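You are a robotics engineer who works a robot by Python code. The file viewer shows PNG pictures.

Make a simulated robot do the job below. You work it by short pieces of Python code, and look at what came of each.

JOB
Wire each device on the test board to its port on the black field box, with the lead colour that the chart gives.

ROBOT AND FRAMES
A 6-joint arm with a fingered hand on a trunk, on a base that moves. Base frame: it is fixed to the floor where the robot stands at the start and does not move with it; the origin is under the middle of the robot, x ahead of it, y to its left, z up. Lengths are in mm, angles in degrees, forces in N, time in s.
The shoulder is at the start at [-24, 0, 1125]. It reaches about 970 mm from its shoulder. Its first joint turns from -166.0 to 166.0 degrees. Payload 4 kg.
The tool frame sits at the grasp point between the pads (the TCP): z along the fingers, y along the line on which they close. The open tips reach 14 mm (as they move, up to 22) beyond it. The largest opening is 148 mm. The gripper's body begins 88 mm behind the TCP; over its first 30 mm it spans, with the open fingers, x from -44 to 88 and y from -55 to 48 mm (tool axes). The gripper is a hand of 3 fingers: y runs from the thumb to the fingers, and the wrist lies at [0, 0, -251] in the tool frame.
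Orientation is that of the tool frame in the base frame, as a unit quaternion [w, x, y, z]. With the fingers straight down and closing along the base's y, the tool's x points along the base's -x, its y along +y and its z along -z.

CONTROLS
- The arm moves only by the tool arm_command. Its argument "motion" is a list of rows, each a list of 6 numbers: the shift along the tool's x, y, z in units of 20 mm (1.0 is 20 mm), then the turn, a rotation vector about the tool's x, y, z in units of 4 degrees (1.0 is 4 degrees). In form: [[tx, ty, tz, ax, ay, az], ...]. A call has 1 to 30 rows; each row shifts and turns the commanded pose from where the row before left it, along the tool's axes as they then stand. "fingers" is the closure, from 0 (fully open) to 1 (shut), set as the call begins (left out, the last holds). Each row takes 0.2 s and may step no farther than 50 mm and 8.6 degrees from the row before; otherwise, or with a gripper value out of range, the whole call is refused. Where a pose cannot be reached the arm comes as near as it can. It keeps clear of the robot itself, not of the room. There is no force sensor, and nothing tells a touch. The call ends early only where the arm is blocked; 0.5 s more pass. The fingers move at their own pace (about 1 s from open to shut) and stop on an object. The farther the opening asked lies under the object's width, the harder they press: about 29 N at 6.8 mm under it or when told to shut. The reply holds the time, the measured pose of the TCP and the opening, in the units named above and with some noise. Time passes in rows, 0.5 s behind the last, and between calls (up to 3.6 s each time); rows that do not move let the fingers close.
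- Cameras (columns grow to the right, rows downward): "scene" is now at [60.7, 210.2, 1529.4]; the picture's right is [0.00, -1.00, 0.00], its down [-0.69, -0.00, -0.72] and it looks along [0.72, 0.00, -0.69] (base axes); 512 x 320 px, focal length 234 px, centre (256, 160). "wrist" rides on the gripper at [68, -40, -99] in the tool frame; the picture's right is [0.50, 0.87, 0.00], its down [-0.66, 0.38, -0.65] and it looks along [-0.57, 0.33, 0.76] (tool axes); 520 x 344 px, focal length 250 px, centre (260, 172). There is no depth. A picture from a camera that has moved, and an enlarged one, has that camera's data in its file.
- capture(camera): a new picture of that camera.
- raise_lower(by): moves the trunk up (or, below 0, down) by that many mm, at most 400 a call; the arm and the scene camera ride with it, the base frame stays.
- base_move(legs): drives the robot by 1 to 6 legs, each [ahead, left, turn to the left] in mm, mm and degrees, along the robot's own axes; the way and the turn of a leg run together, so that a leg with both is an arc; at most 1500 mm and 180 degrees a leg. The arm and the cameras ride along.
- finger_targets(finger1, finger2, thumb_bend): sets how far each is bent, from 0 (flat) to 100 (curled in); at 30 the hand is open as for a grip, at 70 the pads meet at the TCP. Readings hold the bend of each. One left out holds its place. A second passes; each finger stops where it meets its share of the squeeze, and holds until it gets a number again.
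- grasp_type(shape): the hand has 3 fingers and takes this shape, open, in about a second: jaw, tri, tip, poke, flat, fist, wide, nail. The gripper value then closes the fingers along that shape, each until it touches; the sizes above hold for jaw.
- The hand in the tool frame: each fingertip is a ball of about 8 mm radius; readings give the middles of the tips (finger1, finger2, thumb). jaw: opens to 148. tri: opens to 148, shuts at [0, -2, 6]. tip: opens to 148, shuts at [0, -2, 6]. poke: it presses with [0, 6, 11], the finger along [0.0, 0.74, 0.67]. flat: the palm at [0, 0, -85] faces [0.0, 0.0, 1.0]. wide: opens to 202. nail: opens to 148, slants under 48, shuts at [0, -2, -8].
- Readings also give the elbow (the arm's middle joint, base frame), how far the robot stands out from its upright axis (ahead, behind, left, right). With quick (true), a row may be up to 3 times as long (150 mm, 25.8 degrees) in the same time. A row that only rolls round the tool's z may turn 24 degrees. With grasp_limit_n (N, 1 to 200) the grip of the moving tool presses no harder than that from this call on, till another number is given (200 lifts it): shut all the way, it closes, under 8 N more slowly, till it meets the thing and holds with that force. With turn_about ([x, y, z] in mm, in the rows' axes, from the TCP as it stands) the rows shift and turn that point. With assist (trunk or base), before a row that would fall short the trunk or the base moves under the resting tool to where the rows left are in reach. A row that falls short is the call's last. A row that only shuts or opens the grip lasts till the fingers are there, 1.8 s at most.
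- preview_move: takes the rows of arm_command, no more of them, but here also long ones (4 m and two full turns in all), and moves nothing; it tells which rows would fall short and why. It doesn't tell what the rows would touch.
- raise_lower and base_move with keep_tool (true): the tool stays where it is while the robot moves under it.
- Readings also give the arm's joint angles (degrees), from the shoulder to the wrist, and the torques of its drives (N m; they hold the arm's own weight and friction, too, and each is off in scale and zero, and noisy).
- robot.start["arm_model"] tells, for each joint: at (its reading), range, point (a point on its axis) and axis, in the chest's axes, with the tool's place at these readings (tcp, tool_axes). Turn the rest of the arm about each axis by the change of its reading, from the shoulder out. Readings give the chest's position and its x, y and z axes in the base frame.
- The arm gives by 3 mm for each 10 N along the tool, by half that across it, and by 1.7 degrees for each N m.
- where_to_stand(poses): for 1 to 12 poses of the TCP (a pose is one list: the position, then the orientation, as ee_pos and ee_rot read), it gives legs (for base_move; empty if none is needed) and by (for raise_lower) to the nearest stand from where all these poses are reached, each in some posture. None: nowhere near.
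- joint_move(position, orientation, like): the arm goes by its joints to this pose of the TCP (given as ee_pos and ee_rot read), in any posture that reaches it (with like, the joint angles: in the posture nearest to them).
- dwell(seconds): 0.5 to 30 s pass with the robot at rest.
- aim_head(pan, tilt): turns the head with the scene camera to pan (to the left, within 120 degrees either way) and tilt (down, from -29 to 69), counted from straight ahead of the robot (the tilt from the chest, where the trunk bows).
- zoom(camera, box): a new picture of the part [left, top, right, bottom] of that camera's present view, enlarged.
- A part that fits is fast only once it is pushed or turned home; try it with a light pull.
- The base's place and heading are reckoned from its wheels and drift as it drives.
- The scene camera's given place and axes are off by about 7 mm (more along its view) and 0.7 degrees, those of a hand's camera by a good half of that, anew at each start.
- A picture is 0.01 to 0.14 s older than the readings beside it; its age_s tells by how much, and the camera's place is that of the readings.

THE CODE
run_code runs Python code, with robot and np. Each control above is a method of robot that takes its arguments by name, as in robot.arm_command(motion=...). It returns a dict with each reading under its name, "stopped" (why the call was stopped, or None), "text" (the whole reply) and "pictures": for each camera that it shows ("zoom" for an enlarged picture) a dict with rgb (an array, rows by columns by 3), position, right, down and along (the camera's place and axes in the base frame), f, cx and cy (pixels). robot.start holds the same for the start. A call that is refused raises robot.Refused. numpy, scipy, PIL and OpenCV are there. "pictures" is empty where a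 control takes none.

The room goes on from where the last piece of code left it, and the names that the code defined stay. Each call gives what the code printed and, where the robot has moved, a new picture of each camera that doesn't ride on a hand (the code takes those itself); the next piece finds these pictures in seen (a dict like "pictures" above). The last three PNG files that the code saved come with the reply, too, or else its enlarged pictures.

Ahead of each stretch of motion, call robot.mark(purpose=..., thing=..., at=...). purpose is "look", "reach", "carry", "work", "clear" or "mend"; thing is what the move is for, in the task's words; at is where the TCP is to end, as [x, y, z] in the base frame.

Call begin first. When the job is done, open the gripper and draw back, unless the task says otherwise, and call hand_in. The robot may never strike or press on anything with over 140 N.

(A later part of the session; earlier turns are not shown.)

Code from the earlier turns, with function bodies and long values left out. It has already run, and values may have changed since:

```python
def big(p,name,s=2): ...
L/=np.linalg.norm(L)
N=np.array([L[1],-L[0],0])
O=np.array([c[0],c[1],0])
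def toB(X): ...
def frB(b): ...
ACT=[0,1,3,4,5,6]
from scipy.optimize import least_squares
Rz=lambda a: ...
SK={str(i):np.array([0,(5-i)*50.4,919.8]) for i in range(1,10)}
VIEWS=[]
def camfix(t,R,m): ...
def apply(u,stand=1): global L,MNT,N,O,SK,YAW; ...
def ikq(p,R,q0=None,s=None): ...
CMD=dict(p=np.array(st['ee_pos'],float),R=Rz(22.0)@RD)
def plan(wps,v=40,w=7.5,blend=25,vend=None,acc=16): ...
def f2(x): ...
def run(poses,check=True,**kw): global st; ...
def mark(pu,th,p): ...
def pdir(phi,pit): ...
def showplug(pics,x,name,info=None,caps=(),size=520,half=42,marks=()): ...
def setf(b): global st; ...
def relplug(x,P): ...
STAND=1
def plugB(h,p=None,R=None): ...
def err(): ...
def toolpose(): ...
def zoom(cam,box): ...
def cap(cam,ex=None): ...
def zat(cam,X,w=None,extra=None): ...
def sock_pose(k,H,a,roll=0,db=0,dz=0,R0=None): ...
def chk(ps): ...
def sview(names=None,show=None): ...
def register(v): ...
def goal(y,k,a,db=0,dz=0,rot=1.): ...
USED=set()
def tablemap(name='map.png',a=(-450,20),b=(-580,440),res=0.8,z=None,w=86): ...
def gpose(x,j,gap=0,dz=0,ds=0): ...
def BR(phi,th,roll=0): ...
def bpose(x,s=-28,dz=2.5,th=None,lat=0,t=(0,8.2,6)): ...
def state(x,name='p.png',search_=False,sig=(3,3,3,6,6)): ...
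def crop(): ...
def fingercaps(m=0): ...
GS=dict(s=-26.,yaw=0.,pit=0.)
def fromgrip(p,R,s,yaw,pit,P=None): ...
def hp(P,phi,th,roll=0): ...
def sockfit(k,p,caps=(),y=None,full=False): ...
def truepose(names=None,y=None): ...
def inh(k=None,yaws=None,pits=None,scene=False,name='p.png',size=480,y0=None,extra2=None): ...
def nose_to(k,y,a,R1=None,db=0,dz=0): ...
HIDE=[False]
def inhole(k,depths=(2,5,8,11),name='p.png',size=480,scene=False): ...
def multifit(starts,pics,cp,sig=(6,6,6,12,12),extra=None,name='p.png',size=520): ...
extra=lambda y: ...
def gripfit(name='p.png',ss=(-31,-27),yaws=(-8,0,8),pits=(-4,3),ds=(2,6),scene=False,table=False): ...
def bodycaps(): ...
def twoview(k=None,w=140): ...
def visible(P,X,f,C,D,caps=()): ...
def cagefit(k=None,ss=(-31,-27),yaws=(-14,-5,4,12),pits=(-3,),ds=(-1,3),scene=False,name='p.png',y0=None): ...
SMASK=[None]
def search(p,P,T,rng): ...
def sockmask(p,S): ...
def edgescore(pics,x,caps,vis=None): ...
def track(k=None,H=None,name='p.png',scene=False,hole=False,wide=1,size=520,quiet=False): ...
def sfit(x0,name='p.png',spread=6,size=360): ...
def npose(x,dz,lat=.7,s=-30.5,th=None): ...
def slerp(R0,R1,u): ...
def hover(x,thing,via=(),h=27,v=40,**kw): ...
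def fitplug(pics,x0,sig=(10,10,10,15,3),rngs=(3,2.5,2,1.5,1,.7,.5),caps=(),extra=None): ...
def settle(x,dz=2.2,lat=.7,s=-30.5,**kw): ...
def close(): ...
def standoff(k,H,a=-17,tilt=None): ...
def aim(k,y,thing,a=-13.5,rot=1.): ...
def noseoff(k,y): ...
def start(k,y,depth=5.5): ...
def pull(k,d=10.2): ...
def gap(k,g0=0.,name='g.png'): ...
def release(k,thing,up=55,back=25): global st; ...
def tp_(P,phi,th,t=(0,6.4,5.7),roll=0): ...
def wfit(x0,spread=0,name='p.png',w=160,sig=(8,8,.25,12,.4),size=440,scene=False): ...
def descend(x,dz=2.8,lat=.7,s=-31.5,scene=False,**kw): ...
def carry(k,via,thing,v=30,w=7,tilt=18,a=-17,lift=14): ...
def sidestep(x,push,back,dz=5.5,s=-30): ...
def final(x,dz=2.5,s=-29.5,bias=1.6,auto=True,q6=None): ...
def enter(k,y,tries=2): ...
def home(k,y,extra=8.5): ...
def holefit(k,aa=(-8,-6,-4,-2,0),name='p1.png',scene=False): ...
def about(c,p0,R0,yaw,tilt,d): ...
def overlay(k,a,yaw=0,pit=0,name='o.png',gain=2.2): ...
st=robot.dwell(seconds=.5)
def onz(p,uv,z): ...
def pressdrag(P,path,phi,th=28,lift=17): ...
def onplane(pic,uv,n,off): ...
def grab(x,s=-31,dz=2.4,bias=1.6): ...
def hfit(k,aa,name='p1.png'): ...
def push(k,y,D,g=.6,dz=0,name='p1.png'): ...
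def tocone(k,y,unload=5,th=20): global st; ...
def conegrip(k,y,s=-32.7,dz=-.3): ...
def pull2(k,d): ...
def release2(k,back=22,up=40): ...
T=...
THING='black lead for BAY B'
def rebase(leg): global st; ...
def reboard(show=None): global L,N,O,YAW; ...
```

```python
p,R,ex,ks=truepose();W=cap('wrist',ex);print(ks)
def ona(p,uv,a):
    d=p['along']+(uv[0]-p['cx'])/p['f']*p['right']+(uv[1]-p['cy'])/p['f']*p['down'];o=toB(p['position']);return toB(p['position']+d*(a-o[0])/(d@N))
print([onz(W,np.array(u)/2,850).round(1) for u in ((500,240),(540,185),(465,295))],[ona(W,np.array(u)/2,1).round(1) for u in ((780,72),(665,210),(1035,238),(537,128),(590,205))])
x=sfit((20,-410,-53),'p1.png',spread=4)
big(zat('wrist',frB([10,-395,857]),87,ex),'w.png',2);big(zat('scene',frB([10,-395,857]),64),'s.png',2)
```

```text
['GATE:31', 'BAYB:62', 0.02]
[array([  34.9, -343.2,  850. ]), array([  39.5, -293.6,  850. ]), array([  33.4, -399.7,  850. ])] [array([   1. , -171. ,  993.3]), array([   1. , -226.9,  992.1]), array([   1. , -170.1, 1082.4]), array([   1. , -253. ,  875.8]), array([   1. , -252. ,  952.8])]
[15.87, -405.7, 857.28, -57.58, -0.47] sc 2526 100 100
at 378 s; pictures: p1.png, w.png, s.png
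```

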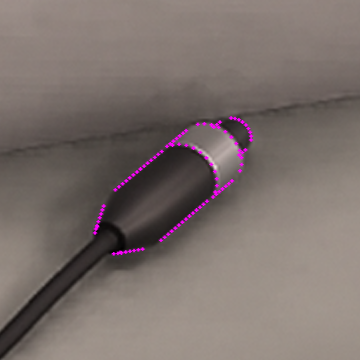

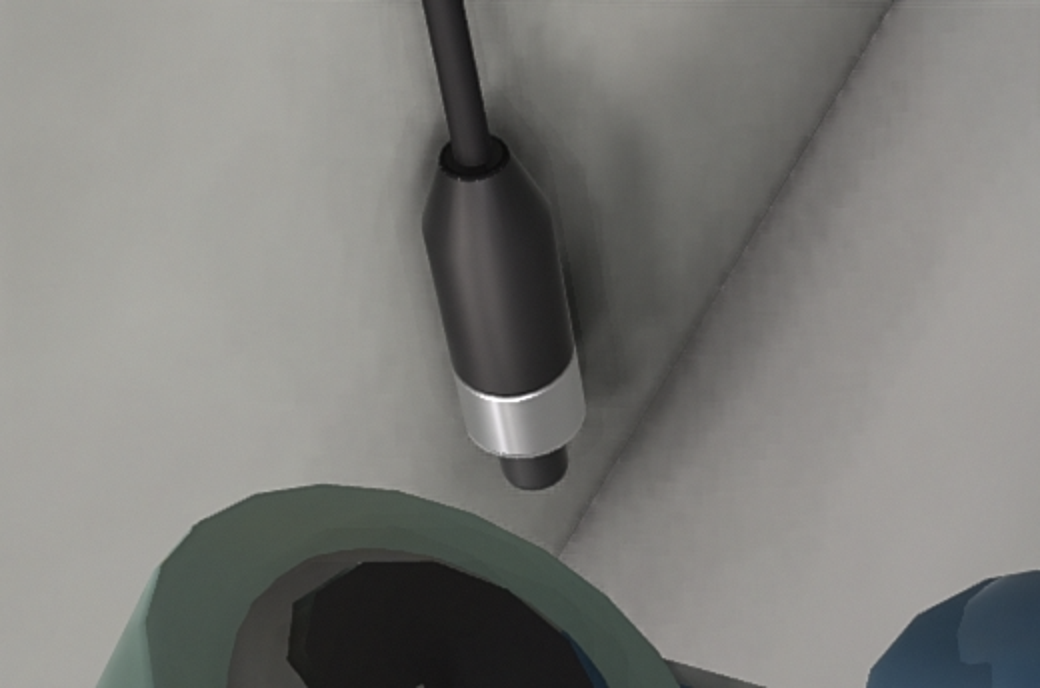

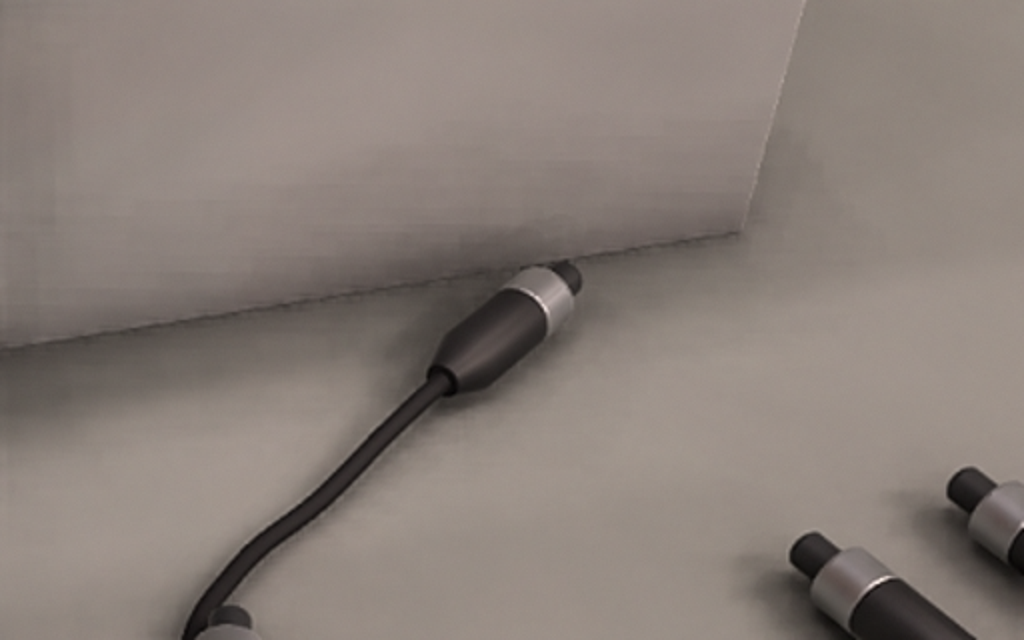

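```python
T65=np.array([0,8.2,6.]);setf([65,65,None])
def jpose(x,s,dz,h,th,lat=0): return tp_(x[:3]+(s*pdir(x[3],0)+lat*pdir(x[3]+90,0))@Rz(YAW)+[0,0,dz],h,th,T65)
def clearance(p,R):
    p0,R0=toolpose();return [(toB(p+R@((c[i]-p0)@R0)).round(0).tolist(),c[2]) for c in fingercaps(-1)[:3]+bodycaps() for i in (1,)]
pg,Rg=jpose(x,-41.5,2.4,-42,35);print(clearance(pg,Rg));mark('reach',THING,pg)
ps=plan([tp_((-85,-370,1000),-15,28,T65),tp_((-40,-372,910),-38,35,T65),(pg+[0,0,14],Rg)],v=32,blend=22);chk(ps)
q=[toB(p+R@np.array([76,-45,-110])) for p,R in ps];print(np.round(q).tolist())
```

```text
bend [65.0, 65.0, 100.0] tips [[15.0, 8.2, 6.1], [-15.2, 9.0, 6.1], [-0.5, 28.7, -38.6]] 
[([19.0, -328.0, 908.0], 12), ([10.0, -347.0, 878.0], 10.5), ([4.0, -360.0, 860.0], 9.8), ([-125.0, -264.0, 1073.0], 46), ([-67.0, -316.0, 962.0], 42), ([-38.0, -242.0, 927.0], 13), ([-37.0, -241.0, 924.0], 19)]
q min [10, 14, 73, -32, 28, -10, 0] max [20, 32, 88, 8, 59, 56, 0]
[[-156.0, -174.0, 1131.0], [-158.0, -194.0, 1120.0], [-160.0, -218.0, 1106.0], [-162.0, -242.0, 1093.0], [-160.0, -264.0, 1076.0], [-138.0, -260.0, 1045.0], [-113.0, -252.0, 1013.0], [-86.0, -246.0, 982.0], [-61.0, -243.0, 958.0], [-45.0, -241.0, 944.0], [-37.0, -241.0, 938.0]]
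at 379 s; pictures: scene
```

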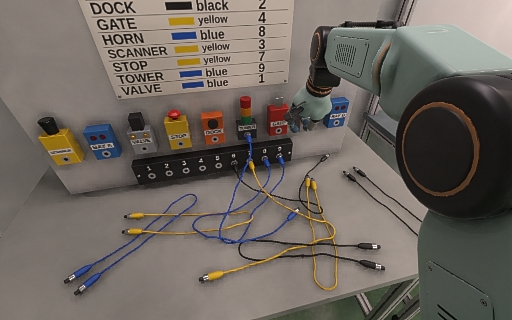

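```python
pg,Rg=jpose(x,-41.5,2.4,-39,35);mark('reach',THING,pg)
run(plan([tp_((-85,-370,1000),-15,28,T65),tp_((-40,-372,910),-36,35,T65),(pg+[0,0,14],Rg)],v=32,blend=22));x=wfit(x,spread=1.5);big(cap('wrist'),'w.png')
```

```text
t 381.8 rows 11 at [-12.37, -367.99, 872.2] err [2.34, -3.95, -0.94] [0.14, 0.1, -0.5] q [11, 32, 80, -30, 29, 52]
[15.79, -404.7, 857.22, -57.75, -0.67] sc 1519 inl 55/57 [] balls [[-40.8, 13.5, 14.9], [-30.7, -15.0, 15.5]] hand-cmd [2.3, -4.0, -0.9] tq [-22.95, -7.85, -0.41]
at 382 s; pictures: scene, p.png, w.png
```

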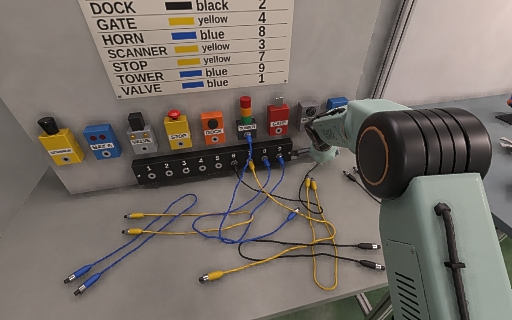

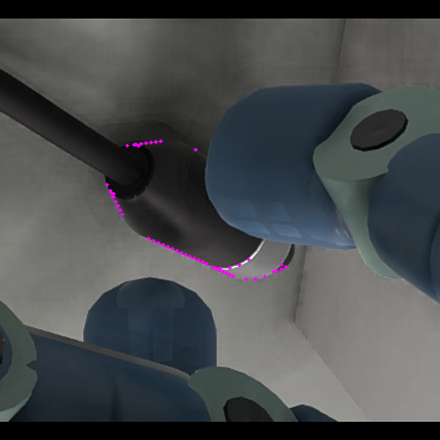

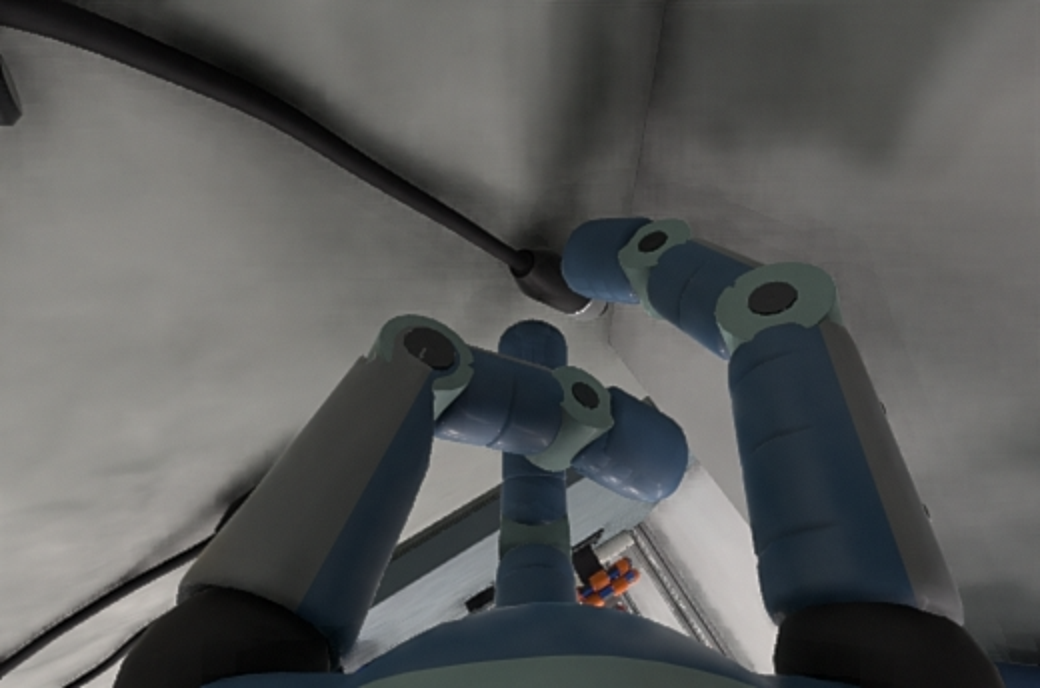

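```python
def resync(dp,dyaw):
    CMD['p']=CMD['p']+dp[0]*N+dp[1]*L+[0,0,dp[2]];CMD['R']=Rz(dyaw)@CMD['R']
resync([1.2,-2.2,0],-.35)
def jmove(x,s,dz,dyaw=0,v=8,lat=0):
    B=GS['balls'];d=(s-B[:,0].mean())*pdir(x[3],0)+(lat-B[:,1].mean())*pdir(x[3]+90,0)+[0,0,dz-B[:,2].mean()];Q=Rz(dyaw);c=CMD['p']+CMD['R']@T65;pg,Rg=c+d+Q@(CMD['p']-c),Q@CMD['R']
    mark('reach',THING,pg);run(plan(([(pg-[0,0,d[2]*.55],Rg)] if d[2]<-6 else [])+[(pg,Rg)],v=v,w=4,blend=3));return wfit(x,spread=1.5)
q6=st['joint torques'];x=jmove(x,-42.5,3.0,-4.5);print(np.array(st['joint torques'])-q6,st['fingertips']);big(cap('wrist'),'w.png')
```

```text
t 382.8 rows 3 at [-15.17, -361.26, 860.5] err [1.0, -1.74, -0.31] [0.14, -0.1, -0.07] q [10, 33, 79, -35, 31, 61]
[15.36, -403.59, 857.13, -58.48, -1.07] sc 1675 inl 53/56 [] balls [[-45.4, 13.7, 3.1], [-37.2, -15.4, 3.7]] hand-cmd [1.0, -1.7, -0.3] tq [-22.84, -7.73, -0.35]
[ 0.2  0.1  0.1  0.1  0.   0.1 -0.1] [[15.0, 8.2, 6.1], [-15.2, 9.0, 6.1], [-0.5, 28.7, -38.6]]
at 383 s; pictures: scene, p.png, w.png
```

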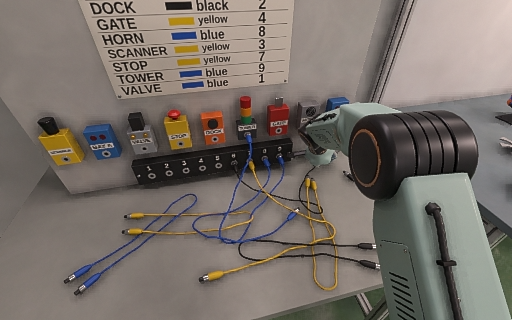

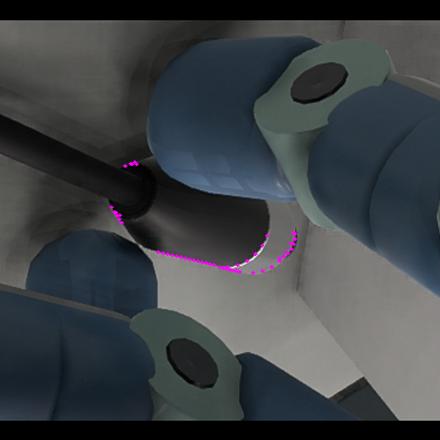

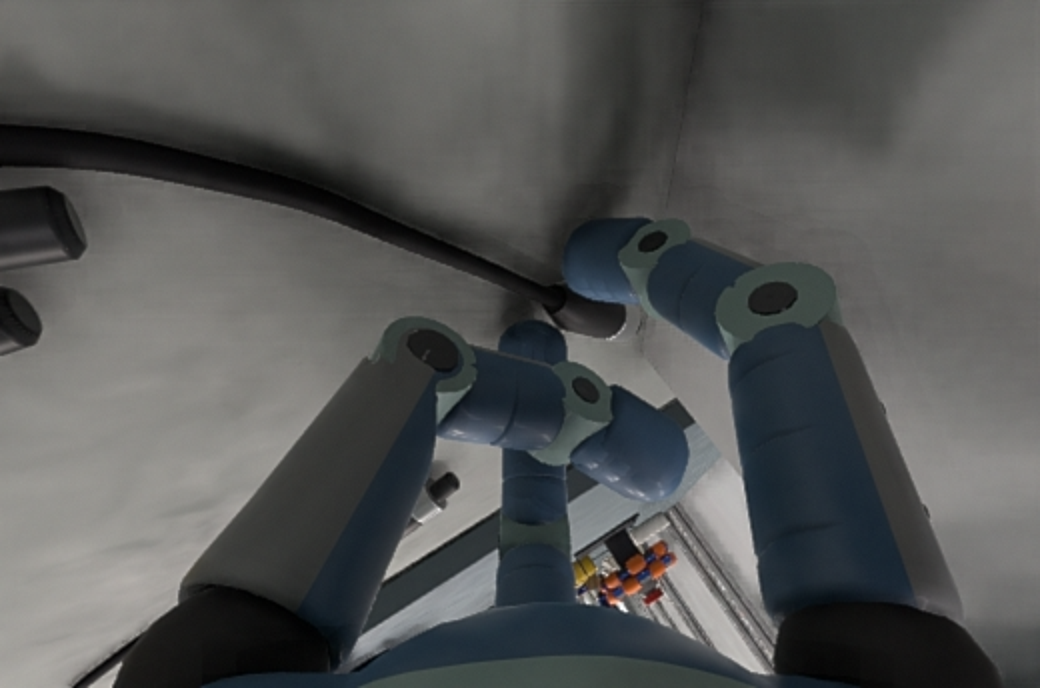

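```python
q6=np.array(st['joint torques']);d=-1.2*pdir(x[3],0)-[0,0,1.2];run([(CMD['p']+d,CMD['R'])]);print(np.array(st['joint torques'])-q6)
setf([100,100,None]);print(np.array(st['joint torques'])-q6)
def jfit(y0,k=None,sp=1,name='p.png',scene=False):
    """plug pinched at its tail"""
    p,R,ex,ks=truepose(None,y0);tp=p+np.array(st['fingertips'])@R.T;P=tp[:2].mean(0);exs=None
    if scene:
        n=len(VIEWS)
        if sview([q for q in SK if q not in USED and q!=k]): exs,_=register(VIEWS[-1])
        del VIEWS[n:]
    pics=[zat('wrist',P+18*pdir(*y0[3:5]),120,ex)]+([zat('scene',P+18*pdir(*y0[3:5]),56,exs)] if scene else []);cp=fingercaps(-2)+bodycaps()
    def extra(y): q=relplug(y,P);return np.r_[(q[0]+43)/4,q[1]/1.2,(q[2]-1.5)/2]
    S=[]
    for s in (-46,-41):
        for dy in (-8,0,8):
            for dp in (-8,0,8):
                h=y0[3]+dy*sp;pt=y0[4]+dp*sp;S.append(np.r_[toB(P-[0,0,1.5]-s*pdir(h,pt)),h,pt])
    SMASK[0]=k
    try:
        C=[]
        for s in S:
            y,inf=fitplug(pics,s,sig=(6,6,6,10,10),caps=cp,rngs=(3,1.5,.8),extra=extra);C.append((edgescore(pics,y,cp)[0]-6*(extra(y)**2).sum(),y))
        C.sort(key=lambda c:-c[0]);y,inf=fitplug(pics,C[0][1],sig=(6,6,6,10,10),caps=cp,rngs=(.7,.5,.4),extra=extra);showplug(pics,y,name,caps=cp,size=520,half=34,marks=[frB(SK[k])] if k else ())
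    finally: SMASK[0]=None
    f=pdir(*y[3:5])@R;GS.update(p=p,R=R,y=y,H=((frB(y[:3])-p)@R,f))
    print(ks,'sc %d inl %d/%d'%(C[0][0],inf['inl'],inf['n']),'balls',relplug(y,tp[:2]).round(1).tolist(),'in hand: yaw %.1f tilt %.1f'%(np.degrees(np.arcsin(f[0])),np.degrees(np.arctan2(f[2],f[1]))),'| ang',np.round(y[3:],1).tolist(),*(('ring',f2(y[:3]-SK[k]),'nose',f2(noseoff(k,y))) if k else (f2(y[:3]),)));return y
y=jfit(np.r_[x[:4],0]);big(cap('wrist'),'w.png')
```

```text
t 383.4 rows 1 at [-16.65, -359.05, 860.2] err [-0.28, -0.67, 0.27] [0.23, -0.06, -0.02] q [9, 33, 80, -35, 31, 62]
[-0.2  0.6 -0.1 -0.3  0.1  0.1  0. ]
bend [72.0, 72.0, 100.0] tips [[7.2, 0.1, -0.2], [-8.4, 0.2, 0.9], [0.1, 28.0, -40.7]] 
[-0.9  2.4 -0.1  1.   0.3  0.3  0.1]
[] sc 802 inl 31/32 balls [[-46.3, 6.7, 3.8], [-43.6, -8.7, 3.1]] in hand: yaw -7.0 tilt 39.3 | ang [-50.9, -4.3] [12.31, -394.85, 855.5]
at 385 s; pictures: scene, p.png, w.png
```

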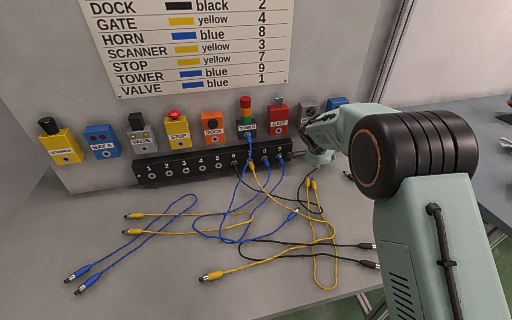

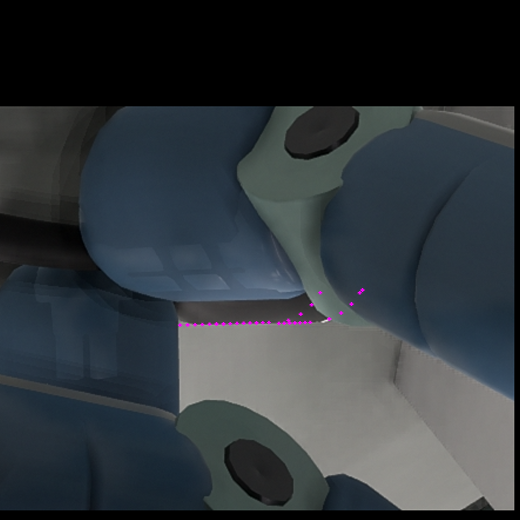

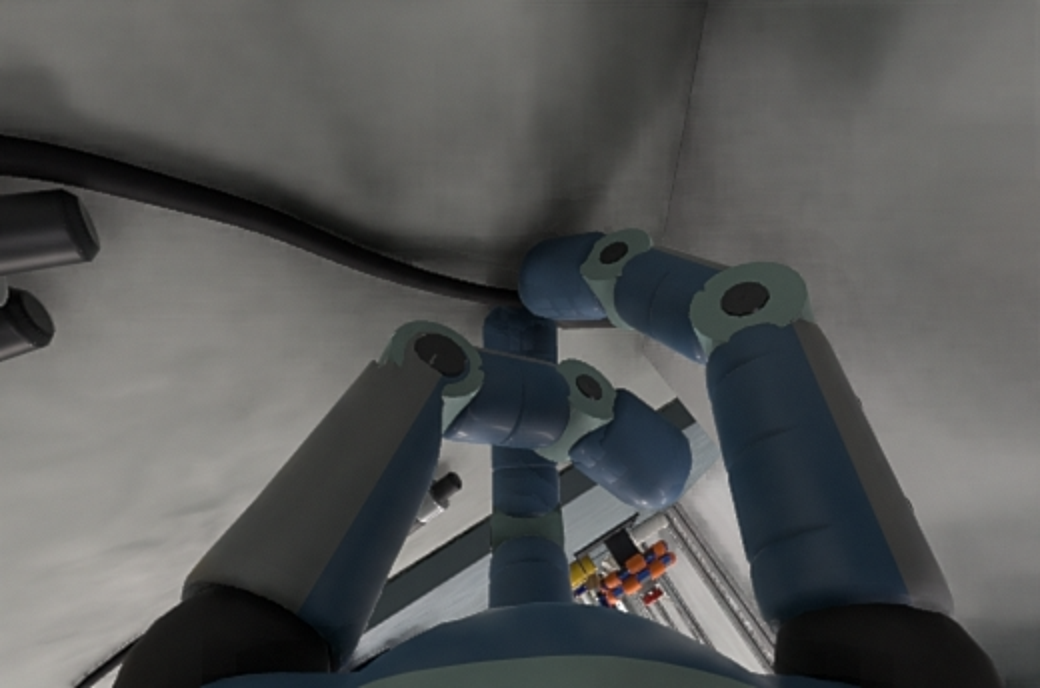

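```python
mark('carry',THING,CMD['p']-45*N+[0,0,20]);P0=toB(CMD['p']+CMD['R']@np.array([0,0,.5]));print(P0)
run(plan([tp_(P0+[-18,6,2],-40,35,(0,0,.5)),tp_(P0+[-42,8,20],-32,33,(0,0,.5))],v=10,w=3,blend=8));print(st['fingertips'],st['joint torques']);big(cap('wrist'),'w.png');big(zat('scene',frB(P0+[-25,-5,10]),86),'s.png',2)
```

```text
[ -15.9 -359.   860.1]
t 386.4 rows 6 at [-57.07, -352.64, 881.4] err [1.22, -1.68, 1.17] [-0.06, -0.06, -0.06] q [12, 24, 92, -22, 23, 39]
[[7.2, 0.1, -0.2], [-8.4, 0.2, 0.9], [0.1, 28.0, -40.7]] [1.19, -20.28, -0.99, -7.69, -0.24, -0.42, 0.1]
at 386 s; pictures: scene, w.png, s.png
```

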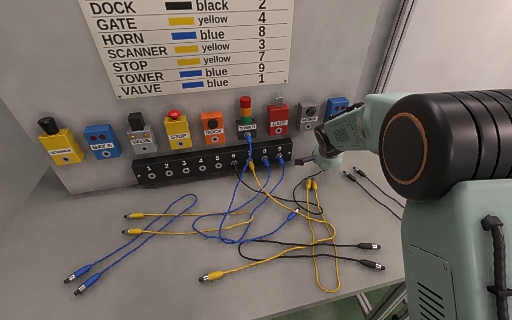

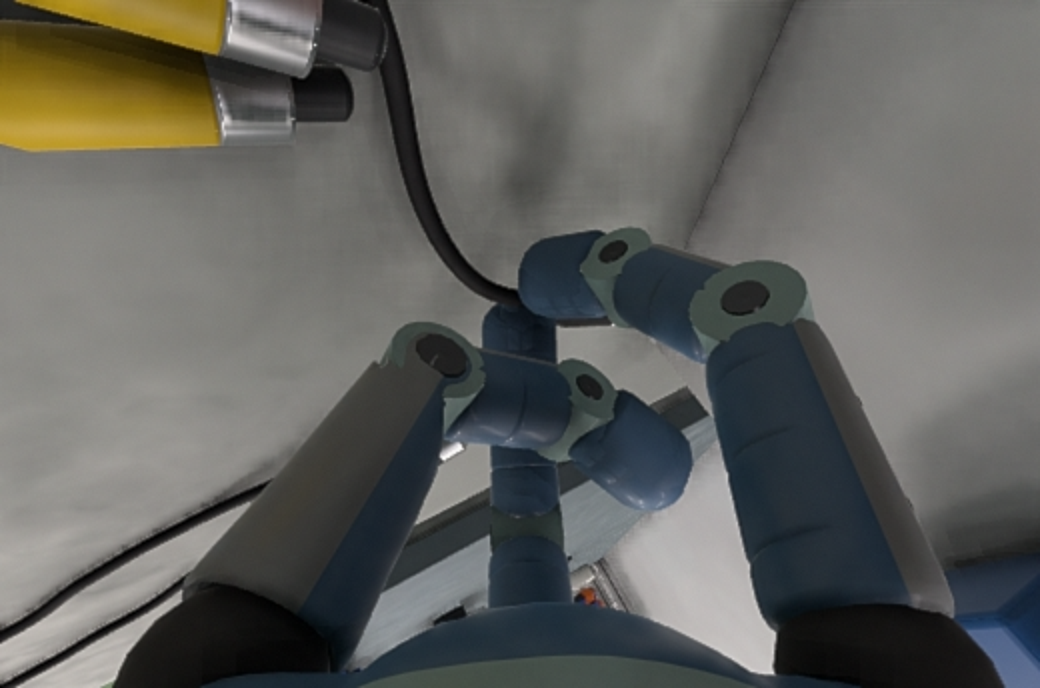

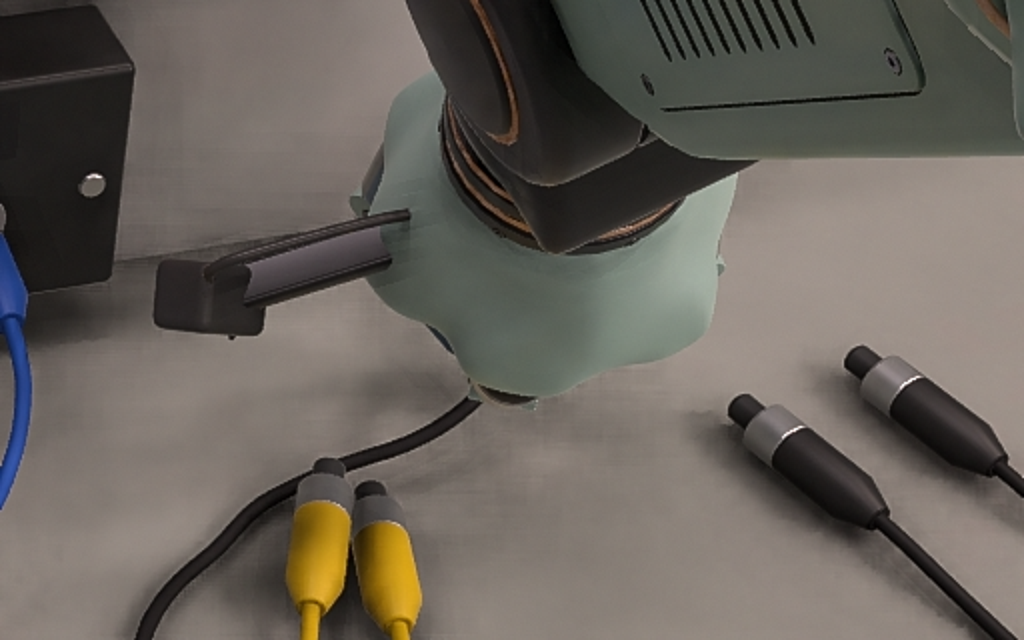

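```python
k='BAYB';TJ=(0,0,.5);mark('carry',THING,frB(SK[k]+[-62,0,0]))
ps=plan([tp_((-58,-372,935),-40,35,TJ),tp_((-92,-420,1040),-35,38,TJ),tp_((-120,-450,1100),-20,40,TJ)],v=22,w=5,blend=20);chk(ps);run(ps);print(st['fingertips']);big(cap('wrist'),'w.png');big(zoom('scene',[240,80,420,192]),'s0.png',2);big(zoom('scene',[250,150,410,250]),'s.png',2)
```

```text
q min [12, 7, 86, -26, 25, -20, 0] max [32, 24, 91, 19, 39, 46, 0]
t 389.4 rows 13 at [-119.4, -450.78, 1100.9] err [1.44, -1.42, 0.65] [-0.06, 0.19, 0.05] q [32, 7, 85, 19, 39, -20]
[[8.8, -1.0, 0.5], [-8.4, 0.2, 0.9], [0.1, 28.0, -40.7]]
at 389 s; pictures: scene, w.png, s0.png, s.png
```

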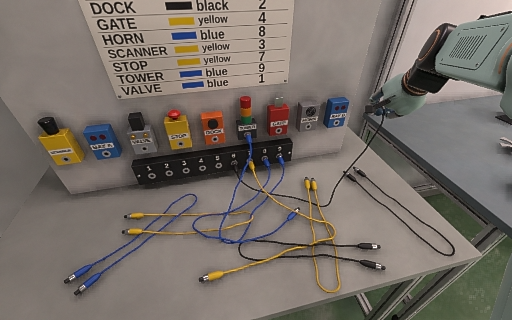

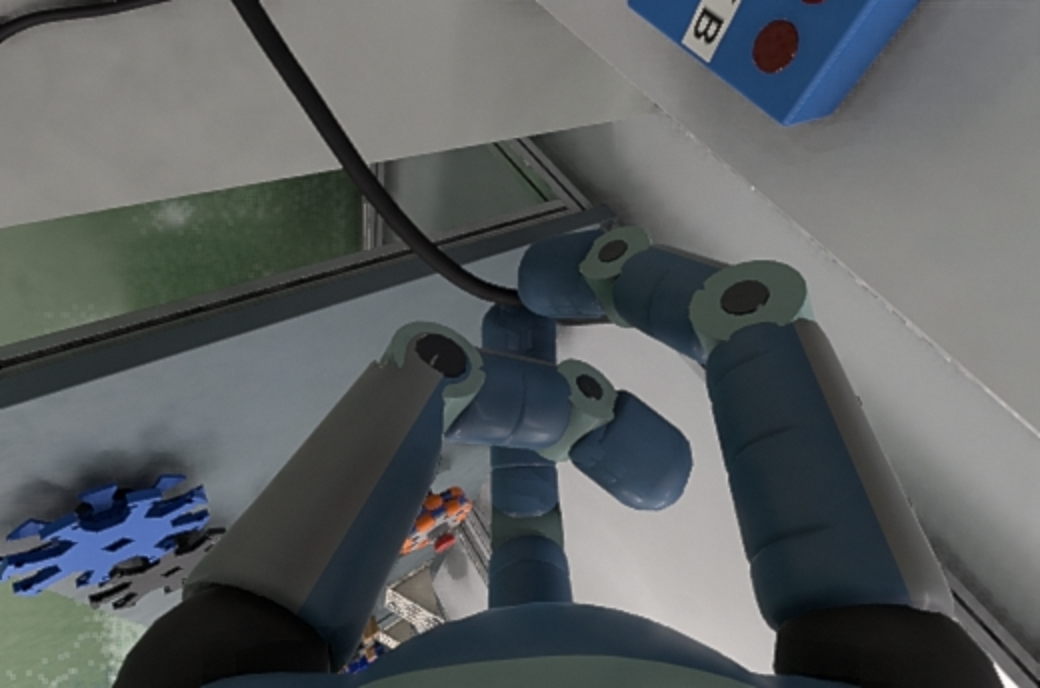

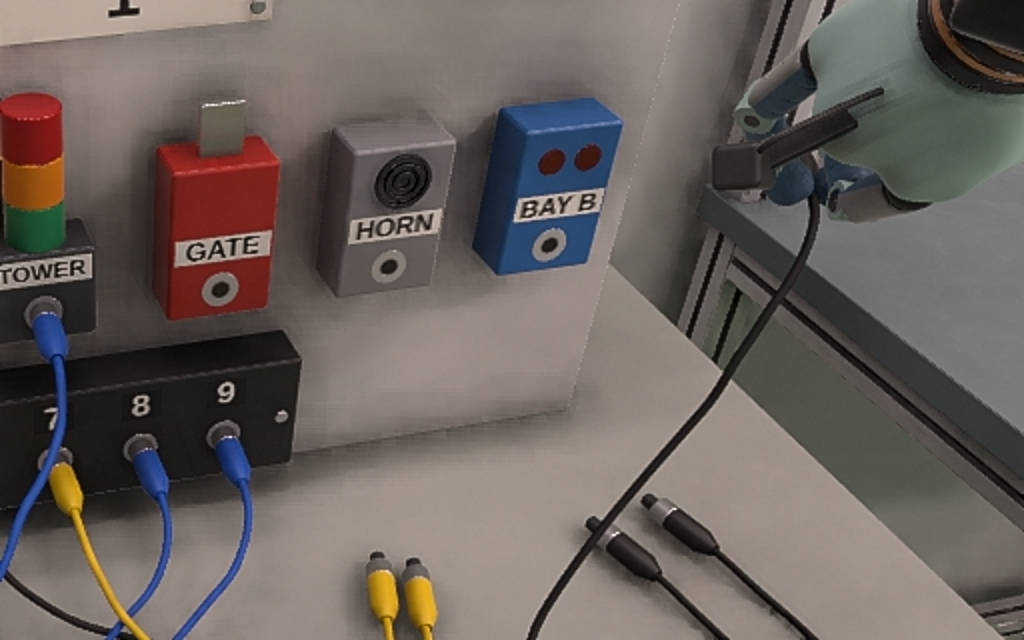

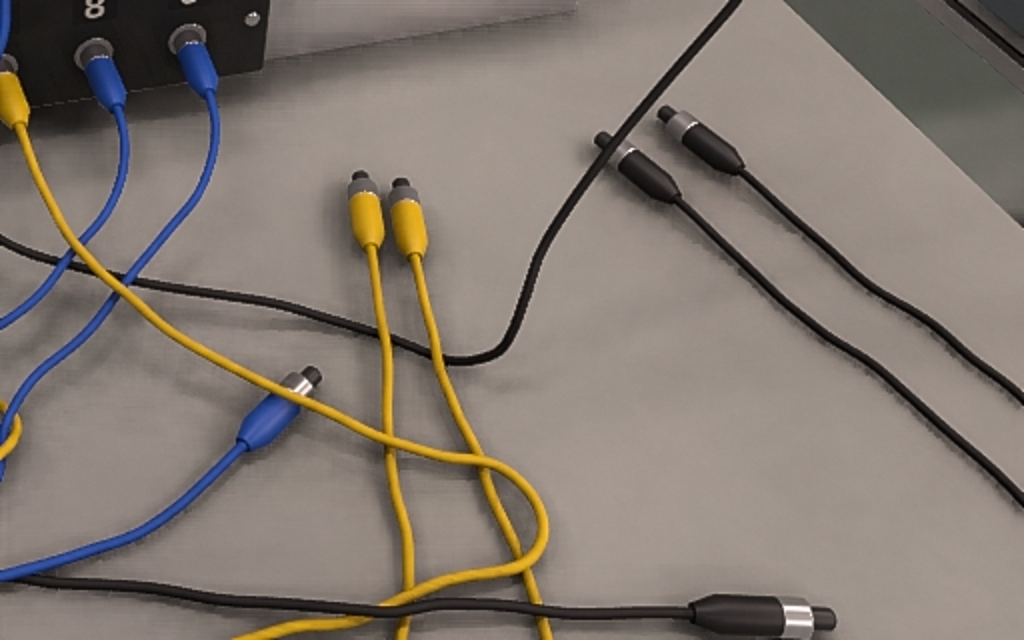

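```python
p,R=toolpose();y=jfit(plugB(GS['H'],p,R),sp=.5);H=GS['H']
CAPS=[((c[0]-p)@R,(c[1]-p)@R,c[2]) for c in fingercaps(-1)+bodycaps()];C0=cap('scene')['position']
def segd(a,b,c,d):
    t=np.linspace(0,1,60)[:,None];A=a+t*(b-a);B=c+t*(d-c);return np.linalg.norm(A[:,None]-B[None],axis=2).min()
for roll in (-25,0,15,25,35):
    pg,Rg=sock_pose(k,H,-17,roll=roll,R0=BR(0,38));out=[]
    for s in (11,0,-11,-25):
        X=frB(SK[k]+[-17+s,0,0]);e=X+(C0-X)/np.linalg.norm(C0-X)*260;out.append(round(min(segd(X,e,pg+Rg@c[0],pg+Rg@c[1])-c[2] for c in CAPS)))
    q,e=ikq(pg,Rg,st['joint angles']);print(roll,out,q[ACT].round().tolist(),round(e,1))
```

```text
[] sc 816 inl 29/30 balls [[-46.1, 7.9, 2.7], [-44.2, -9.2, 3.1]] in hand: yaw -2.5 tilt 37.6 | ang [-22.5, 2.2] [-76.65, -467.88, 1099.09]
-25 [-9, -9, -3, -5] [19.0, 14.0, 91.0, -8.0, 22.0, -22.0] 0.0
0 [-8, -9, -6, -5] [29.0, 18.0, 82.0, 36.0, 41.0, -51.0] 0.0
15 [2, -3, -8, -8] [33.0, 23.0, 76.0, 49.0, 54.0, -53.0] 0.0
25 [7, 1, -3, -6] [36.0, 27.0, 73.0, 56.0, 62.0, -52.0] 0.0
35 [11, 5, 2, -3] [38.0, 31.0, 70.0, 62.0, 69.0, -50.0] 0.0
at 389 s; pictures: p.png
```

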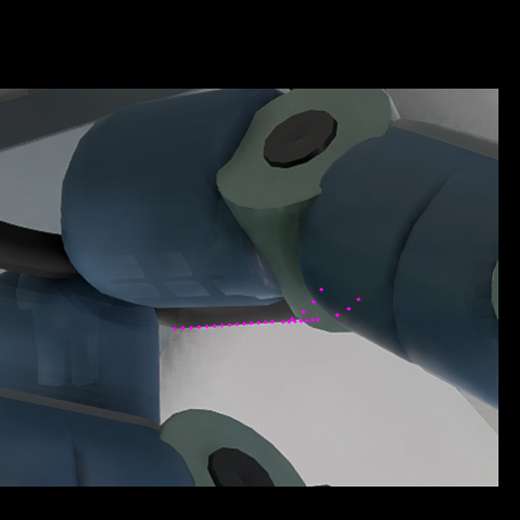

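```python
for roll in (40,45,50,60):
    pg,Rg=sock_pose(k,H,-17,roll=roll,R0=BR(0,38));out=[]
    for s in (17,11,0,-11,-25):
        X=frB(SK[k]+[-17+s,0,0]);e=X+(C0-X)/np.linalg.norm(C0-X)*260;out.append(round(min(segd(X,e,pg+Rg@c[0],pg+Rg@c[1])-c[2] for c in CAPS)))
    q,e=ikq(pg,Rg,st['joint angles']);print(roll,out,q[ACT].round().tolist(),round(e,1),toB(pg+Rg@[0,0,-251]).round())
```

```text
40 [16, 13, 8, 4, -2] [39.0, 33.0, 68.0, 65.0, 73.0, -49.0] 0.0 [-215. -536. 1158.]
45 [18, 15, 10, 6, -1] [40.0, 35.0, 67.0, 68.0, 76.0, -48.0] 0.0 [-215. -549. 1146.]
50 [20, 17, 13, 7, 0] [41.0, 37.0, 65.0, 71.0, 79.0, -46.0] 0.0 [-215. -560. 1132.]
60 [25, 22, 16, 10, 2] [42.0, 41.0, 63.0, 77.0, 85.0, -43.0] 0.0 [-215. -579. 1103.]
at 389 s; pictures: none, as the robot has not moved
```

```python
pg,Rg=sock_pose(k,H,-26,roll=42,R0=BR(0,38));mark('carry',THING,pg)
ps=plan([(pg-22*N+[0,0,12]-8*L,Rg),(pg,Rg)],v=22,w=6,blend=15);chk(ps);run(ps);print(st['fingertips'])
p,R=toolpose();y=jfit(plugB(H,p,R),k,sp=1,scene=True);big(cap('wrist'),'w.png');big(zat('scene',frB(SK[k])-25*N,64),'s.png',2)
```

```text
q min [33, 8, 70, 24, 40, -51, 0] max [42, 32, 85, 66, 75, -24, 0]
t 392.0 rows 11 at [-72.5, -403.98, 1011.2] err [-0.35, -1.28, 1.48] [-0.27, 0.04, -0.07] q [40, 32, 70, 66, 74, -50]
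[[8.8, -1.0, 0.5], [-7.4, 0.6, 1.4], [0.1, 28.0, -40.7]]
[] sc 2714 inl 92/94 balls [[-48.1, 3.9, 6.8], [-45.4, -8.4, -3.6]] in hand: yaw -3.3 tilt 39.3 | ang [0.5, -1.8] ring [-24.5, -0.61, 0.48] nose [-13.51, -0.52, 0.14]
at 395 s; pictures: scene, p.png, w.png, s.png
```

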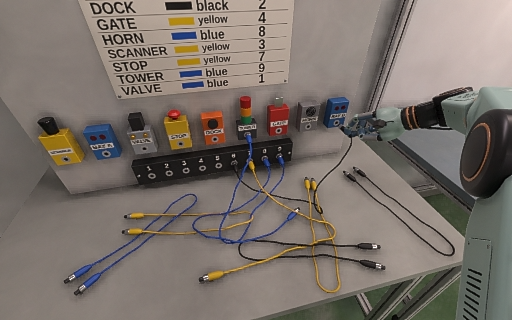

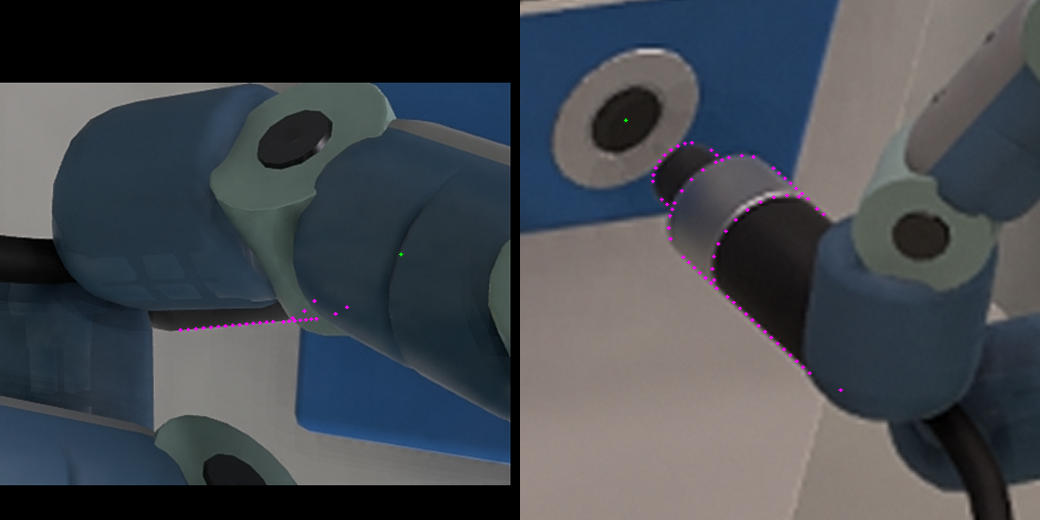

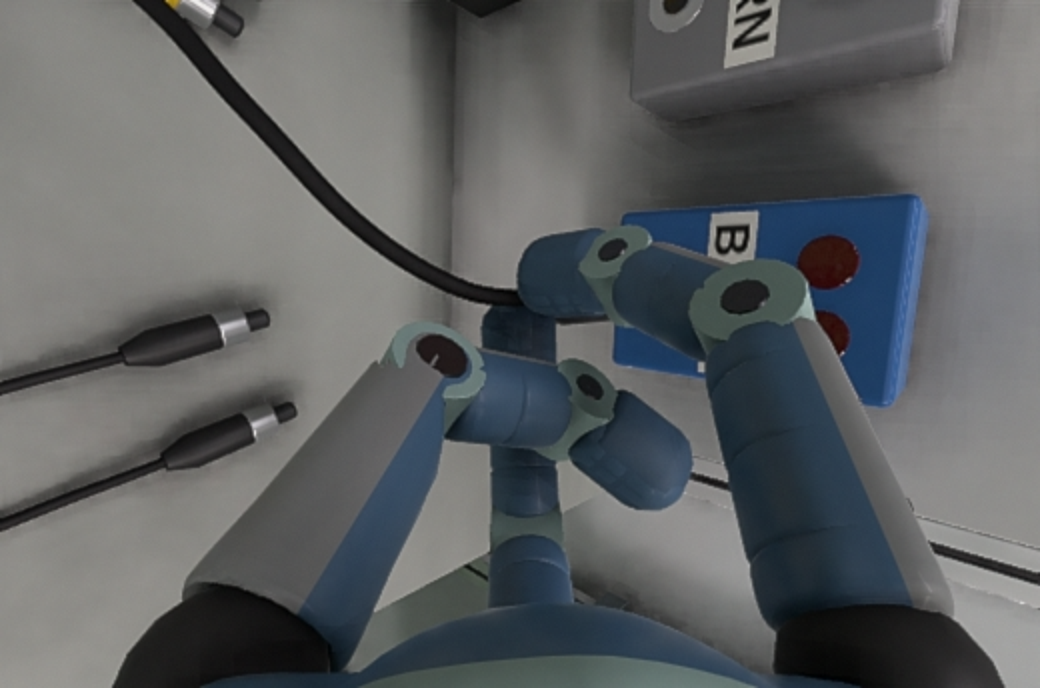

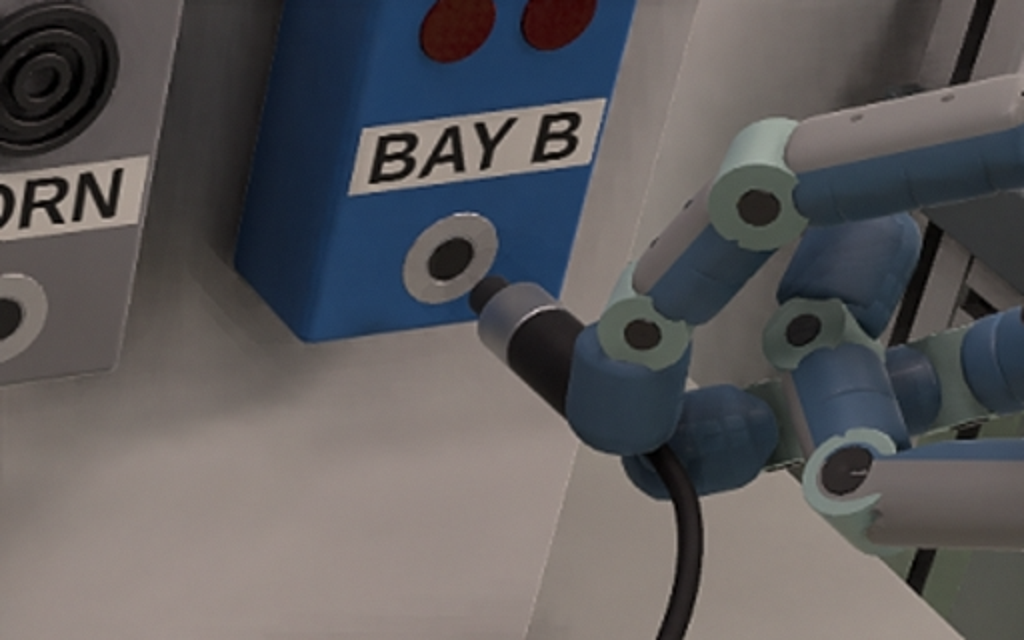

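```python
mark('work',THING,goal(y,k,0)[0]);run(plan([goal(y,k,-14)],v=6,w=2.5));p,R=toolpose();y=jfit(plugB(GS['H'],p,R),k,sp=.3,scene=True);print(st['joint torques'])
```

```text
t 396.2 rows 2 at [-60.26, -402.75, 1008.4] err [1.33, -1.13, 0.95] [0.25, 0.32, -0.04] q [40, 33, 69, 68, 73, -51]
[] sc 2633 inl 88/90 balls [[-47.6, 3.8, 6.9], [-44.7, -8.3, -3.7]] in hand: yaw -3.6 tilt 39.4 | ang [-0.1, -0.5] ring [-12.91, 0.08, -0.96] nose [-1.91, 0.05, -1.06]
[2.36, -22.37, -0.91, -7.85, 0.93, 0.19, 0.07]
at 396 s; pictures: scene, p.png
```

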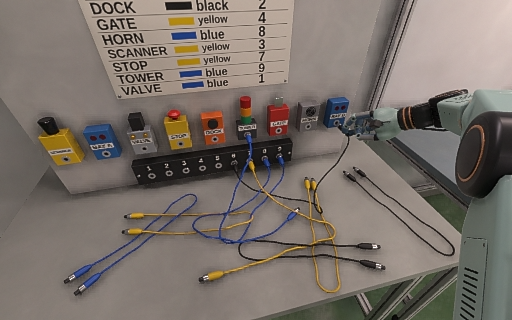

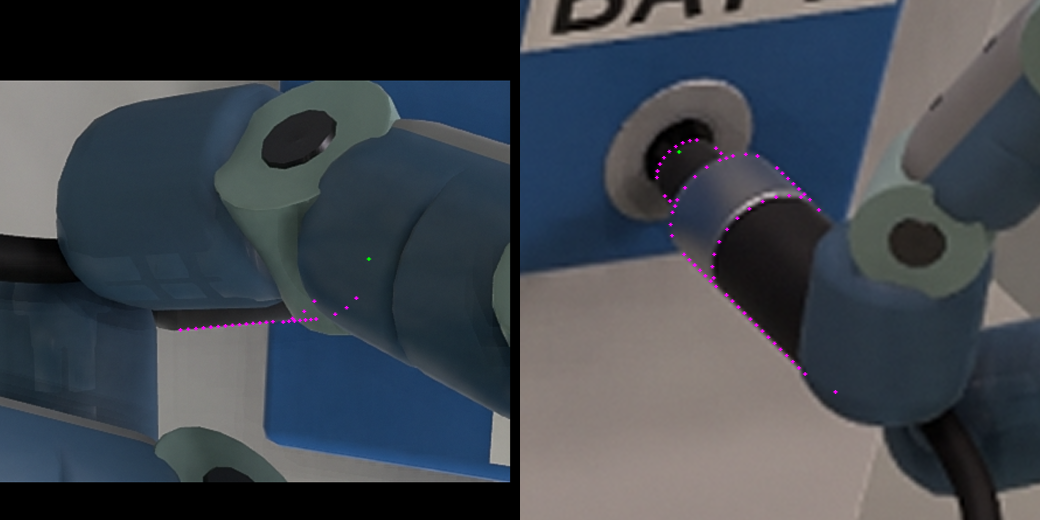

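```python
def shfit(k,aa,name='p.png'):
    """plug in the socket, by the scene camera and the wrist"""
    p,R,ex,ks=truepose();tp=p+np.array(st['fingertips'])@R.T;cp=fingercaps(-2)+bodycaps();n=len(VIEWS);exs=None
    if sview([q for q in SK if q not in USED and q!=k]): exs,_=register(VIEWS[-1])
    del VIEWS[n:];X=frB(SK[k])-22*N;pics=[zat('wrist',X,120,ex),zat('scene',X,56,exs)]
    def extra(y): f=pdir(*y[3:5])@Rz(YAW);return np.r_[(y[:3]-f*y[0]/f[0]-SK[k])[1:]/.5,y[3]/6,y[4]/6]
    SMASK[0]=k;HIDE[0]=True
    try:
        C=[]
        for a in aa:
            for yw,pt in ((0,0),(4,-4),(-4,4),(4,4),(-4,-4)):
                y,inf=fitplug(pics,np.r_[SK[k]+[a,0,0],yw,pt],sig=(6,6,6,10,10),caps=cp,rngs=(2,1,.6),extra=extra);C.append((edgescore(pics,y,cp)[0]-4*(extra(y)**2).sum(),y))
        C.sort(key=lambda c:-c[0]);y=C[0][1];showplug(pics,y,name,caps=cp,size=480,half=34,marks=[frB(SK[k])])
    finally: SMASK[0]=None;HIDE[0]=False
    f=pdir(*y[3:5])@R;GS.update(p=p,R=R,y=y,H=((frB(y[:3])-p)@R,f))
    print(ks,round(C[0][0]),'ring',f2(y[:3]-SK[k]),'ang',y[3:].round(1),'balls',relplug(y,tp[:2]).round(1).tolist(),'tips',st['fingertips'],'dtq',(np.array(st['joint torques'])-GS['tq']).round(1).tolist());return y
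GS['tq']=np.array(st['joint torques']);o=noseoff(k,y);c=-o[1]*L-[0,0,o[2]];p0=CMD['p'];R0=CMD['R']
run([(p0+c+N*d,R0) for d in (.5,4,7.5)]);y=shfit(k,(-10,-8,-6))
```

```text
t 397.2 rows 3 at [-54.56, -403.85, 1009.8] err [-1.23, -1.61, 1.41] [0.27, 0.31, -0.06] q [39, 34, 67, 68, 73, -50]
[] 2194 ring [-8.47, 0.36, 0.51] ang [0.4 0.8] balls [[-47.6, 4.1, 8.1], [-46.3, -8.5, -3.4]] tips [[9.4, -1.8, 0.4], [-7.7, -1.4, 0.8], [0.7, 28.9, -39.1]] dtq [-1.1, 0.3, -0.1, -1.0, 0.5, -0.6, 0.0]
at 397 s; pictures: scene, p.png
```

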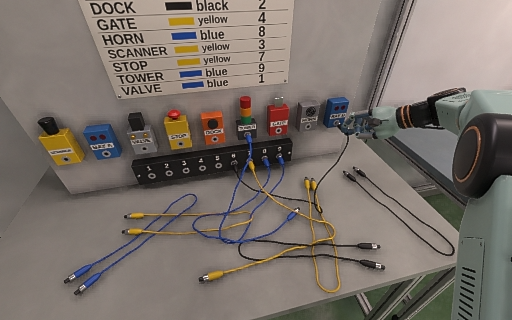

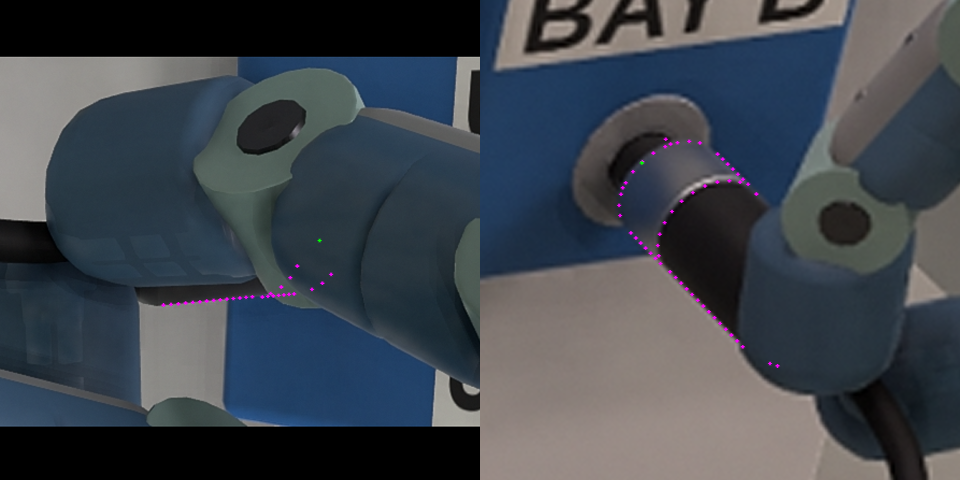

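```python
def spush(k,y,D,g=.5,name='p.png'):
    t=toB(frB(y[:3])-44*pdir(*y[3:5]))-SK[k];c=(-t[1]*L-[0,0,t[2]])*g;p0=CMD['p'];R0=CMD['R'];n=max(1,int(np.ceil(abs(D)/3.3)))
    run([(p0+N*D*u+c*min(1,2*u),R0) for u in np.arange(1,n+1)/n]);return shfit(k,np.arange(max(y[0],-8),.9,2.) if y[0]<-1 else (-1,0),name)
y=spush(k,y,11)
```

```text
t 398.4 rows 4 at [-46.78, -402.45, 1009.2] err [-4.43, -0.7, 0.88] [0.16, 0.42, -0.05] q [39, 35, 65, 67, 73, -48]
[] 1718 ring [-5.92, 1.21, 0.93] ang [-1.1  0.3] balls [[-46.3, 3.8, 5.6], [-44.9, -8.9, -4.6]] tips [[9.4, -5.7, -0.8], [-6.9, -4.8, -1.4], [-0.1, 27.6, -40.0]] dtq [-3.0, -0.5, 0.0, -2.0, 1.5, -1.6, 0.0]
at 398 s; pictures: scene, p.png
```

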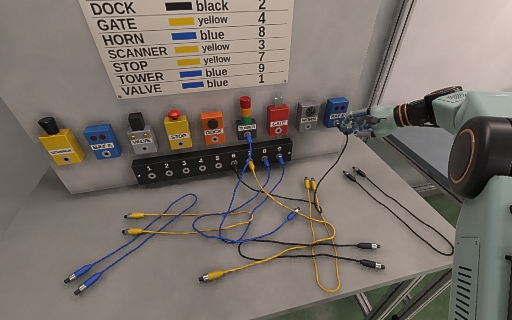

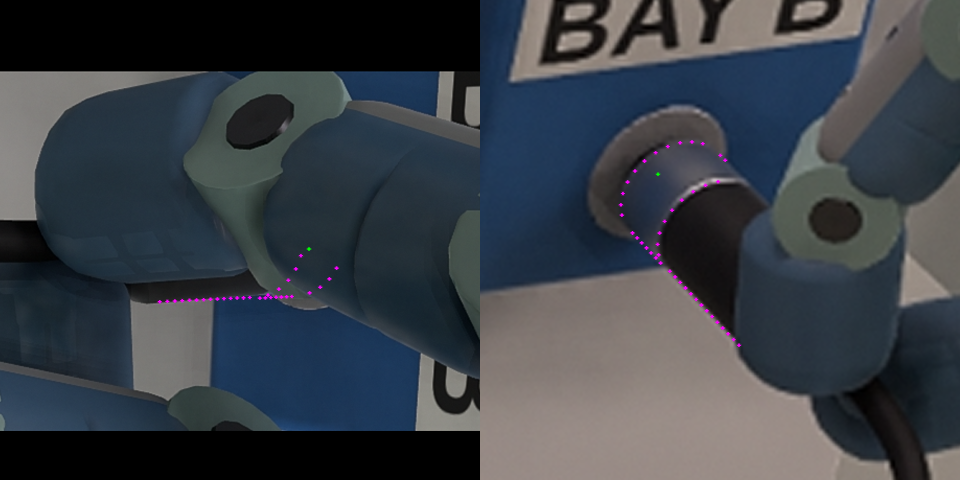

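```python
y[:3]=SK[k]+[-4.5,.2,.1];y=spush(k,y,8.5,g=.3)
```

```text
t 399.3 rows 3 at [-40.1, -402.98, 1010.6] err [-5.86, -1.04, 1.29] [0.2, 0.63, 0.16] q [38, 36, 62, 67, 73, -47]
[] 1207 ring [-2.35, 0.8, 0.77] ang [-1.8 -0.8] balls [[-45.7, 3.3, 4.1], [-43.5, -8.7, -5.7]] tips [[9.0, -8.6, -1.7], [-6.6, -7.4, -1.8], [-0.1, 27.6, -40.0]] dtq [-3.6, 0.1, -0.0, -2.3, 1.7, -2.2, 0.1]
at 399 s; pictures: scene, p.png
```

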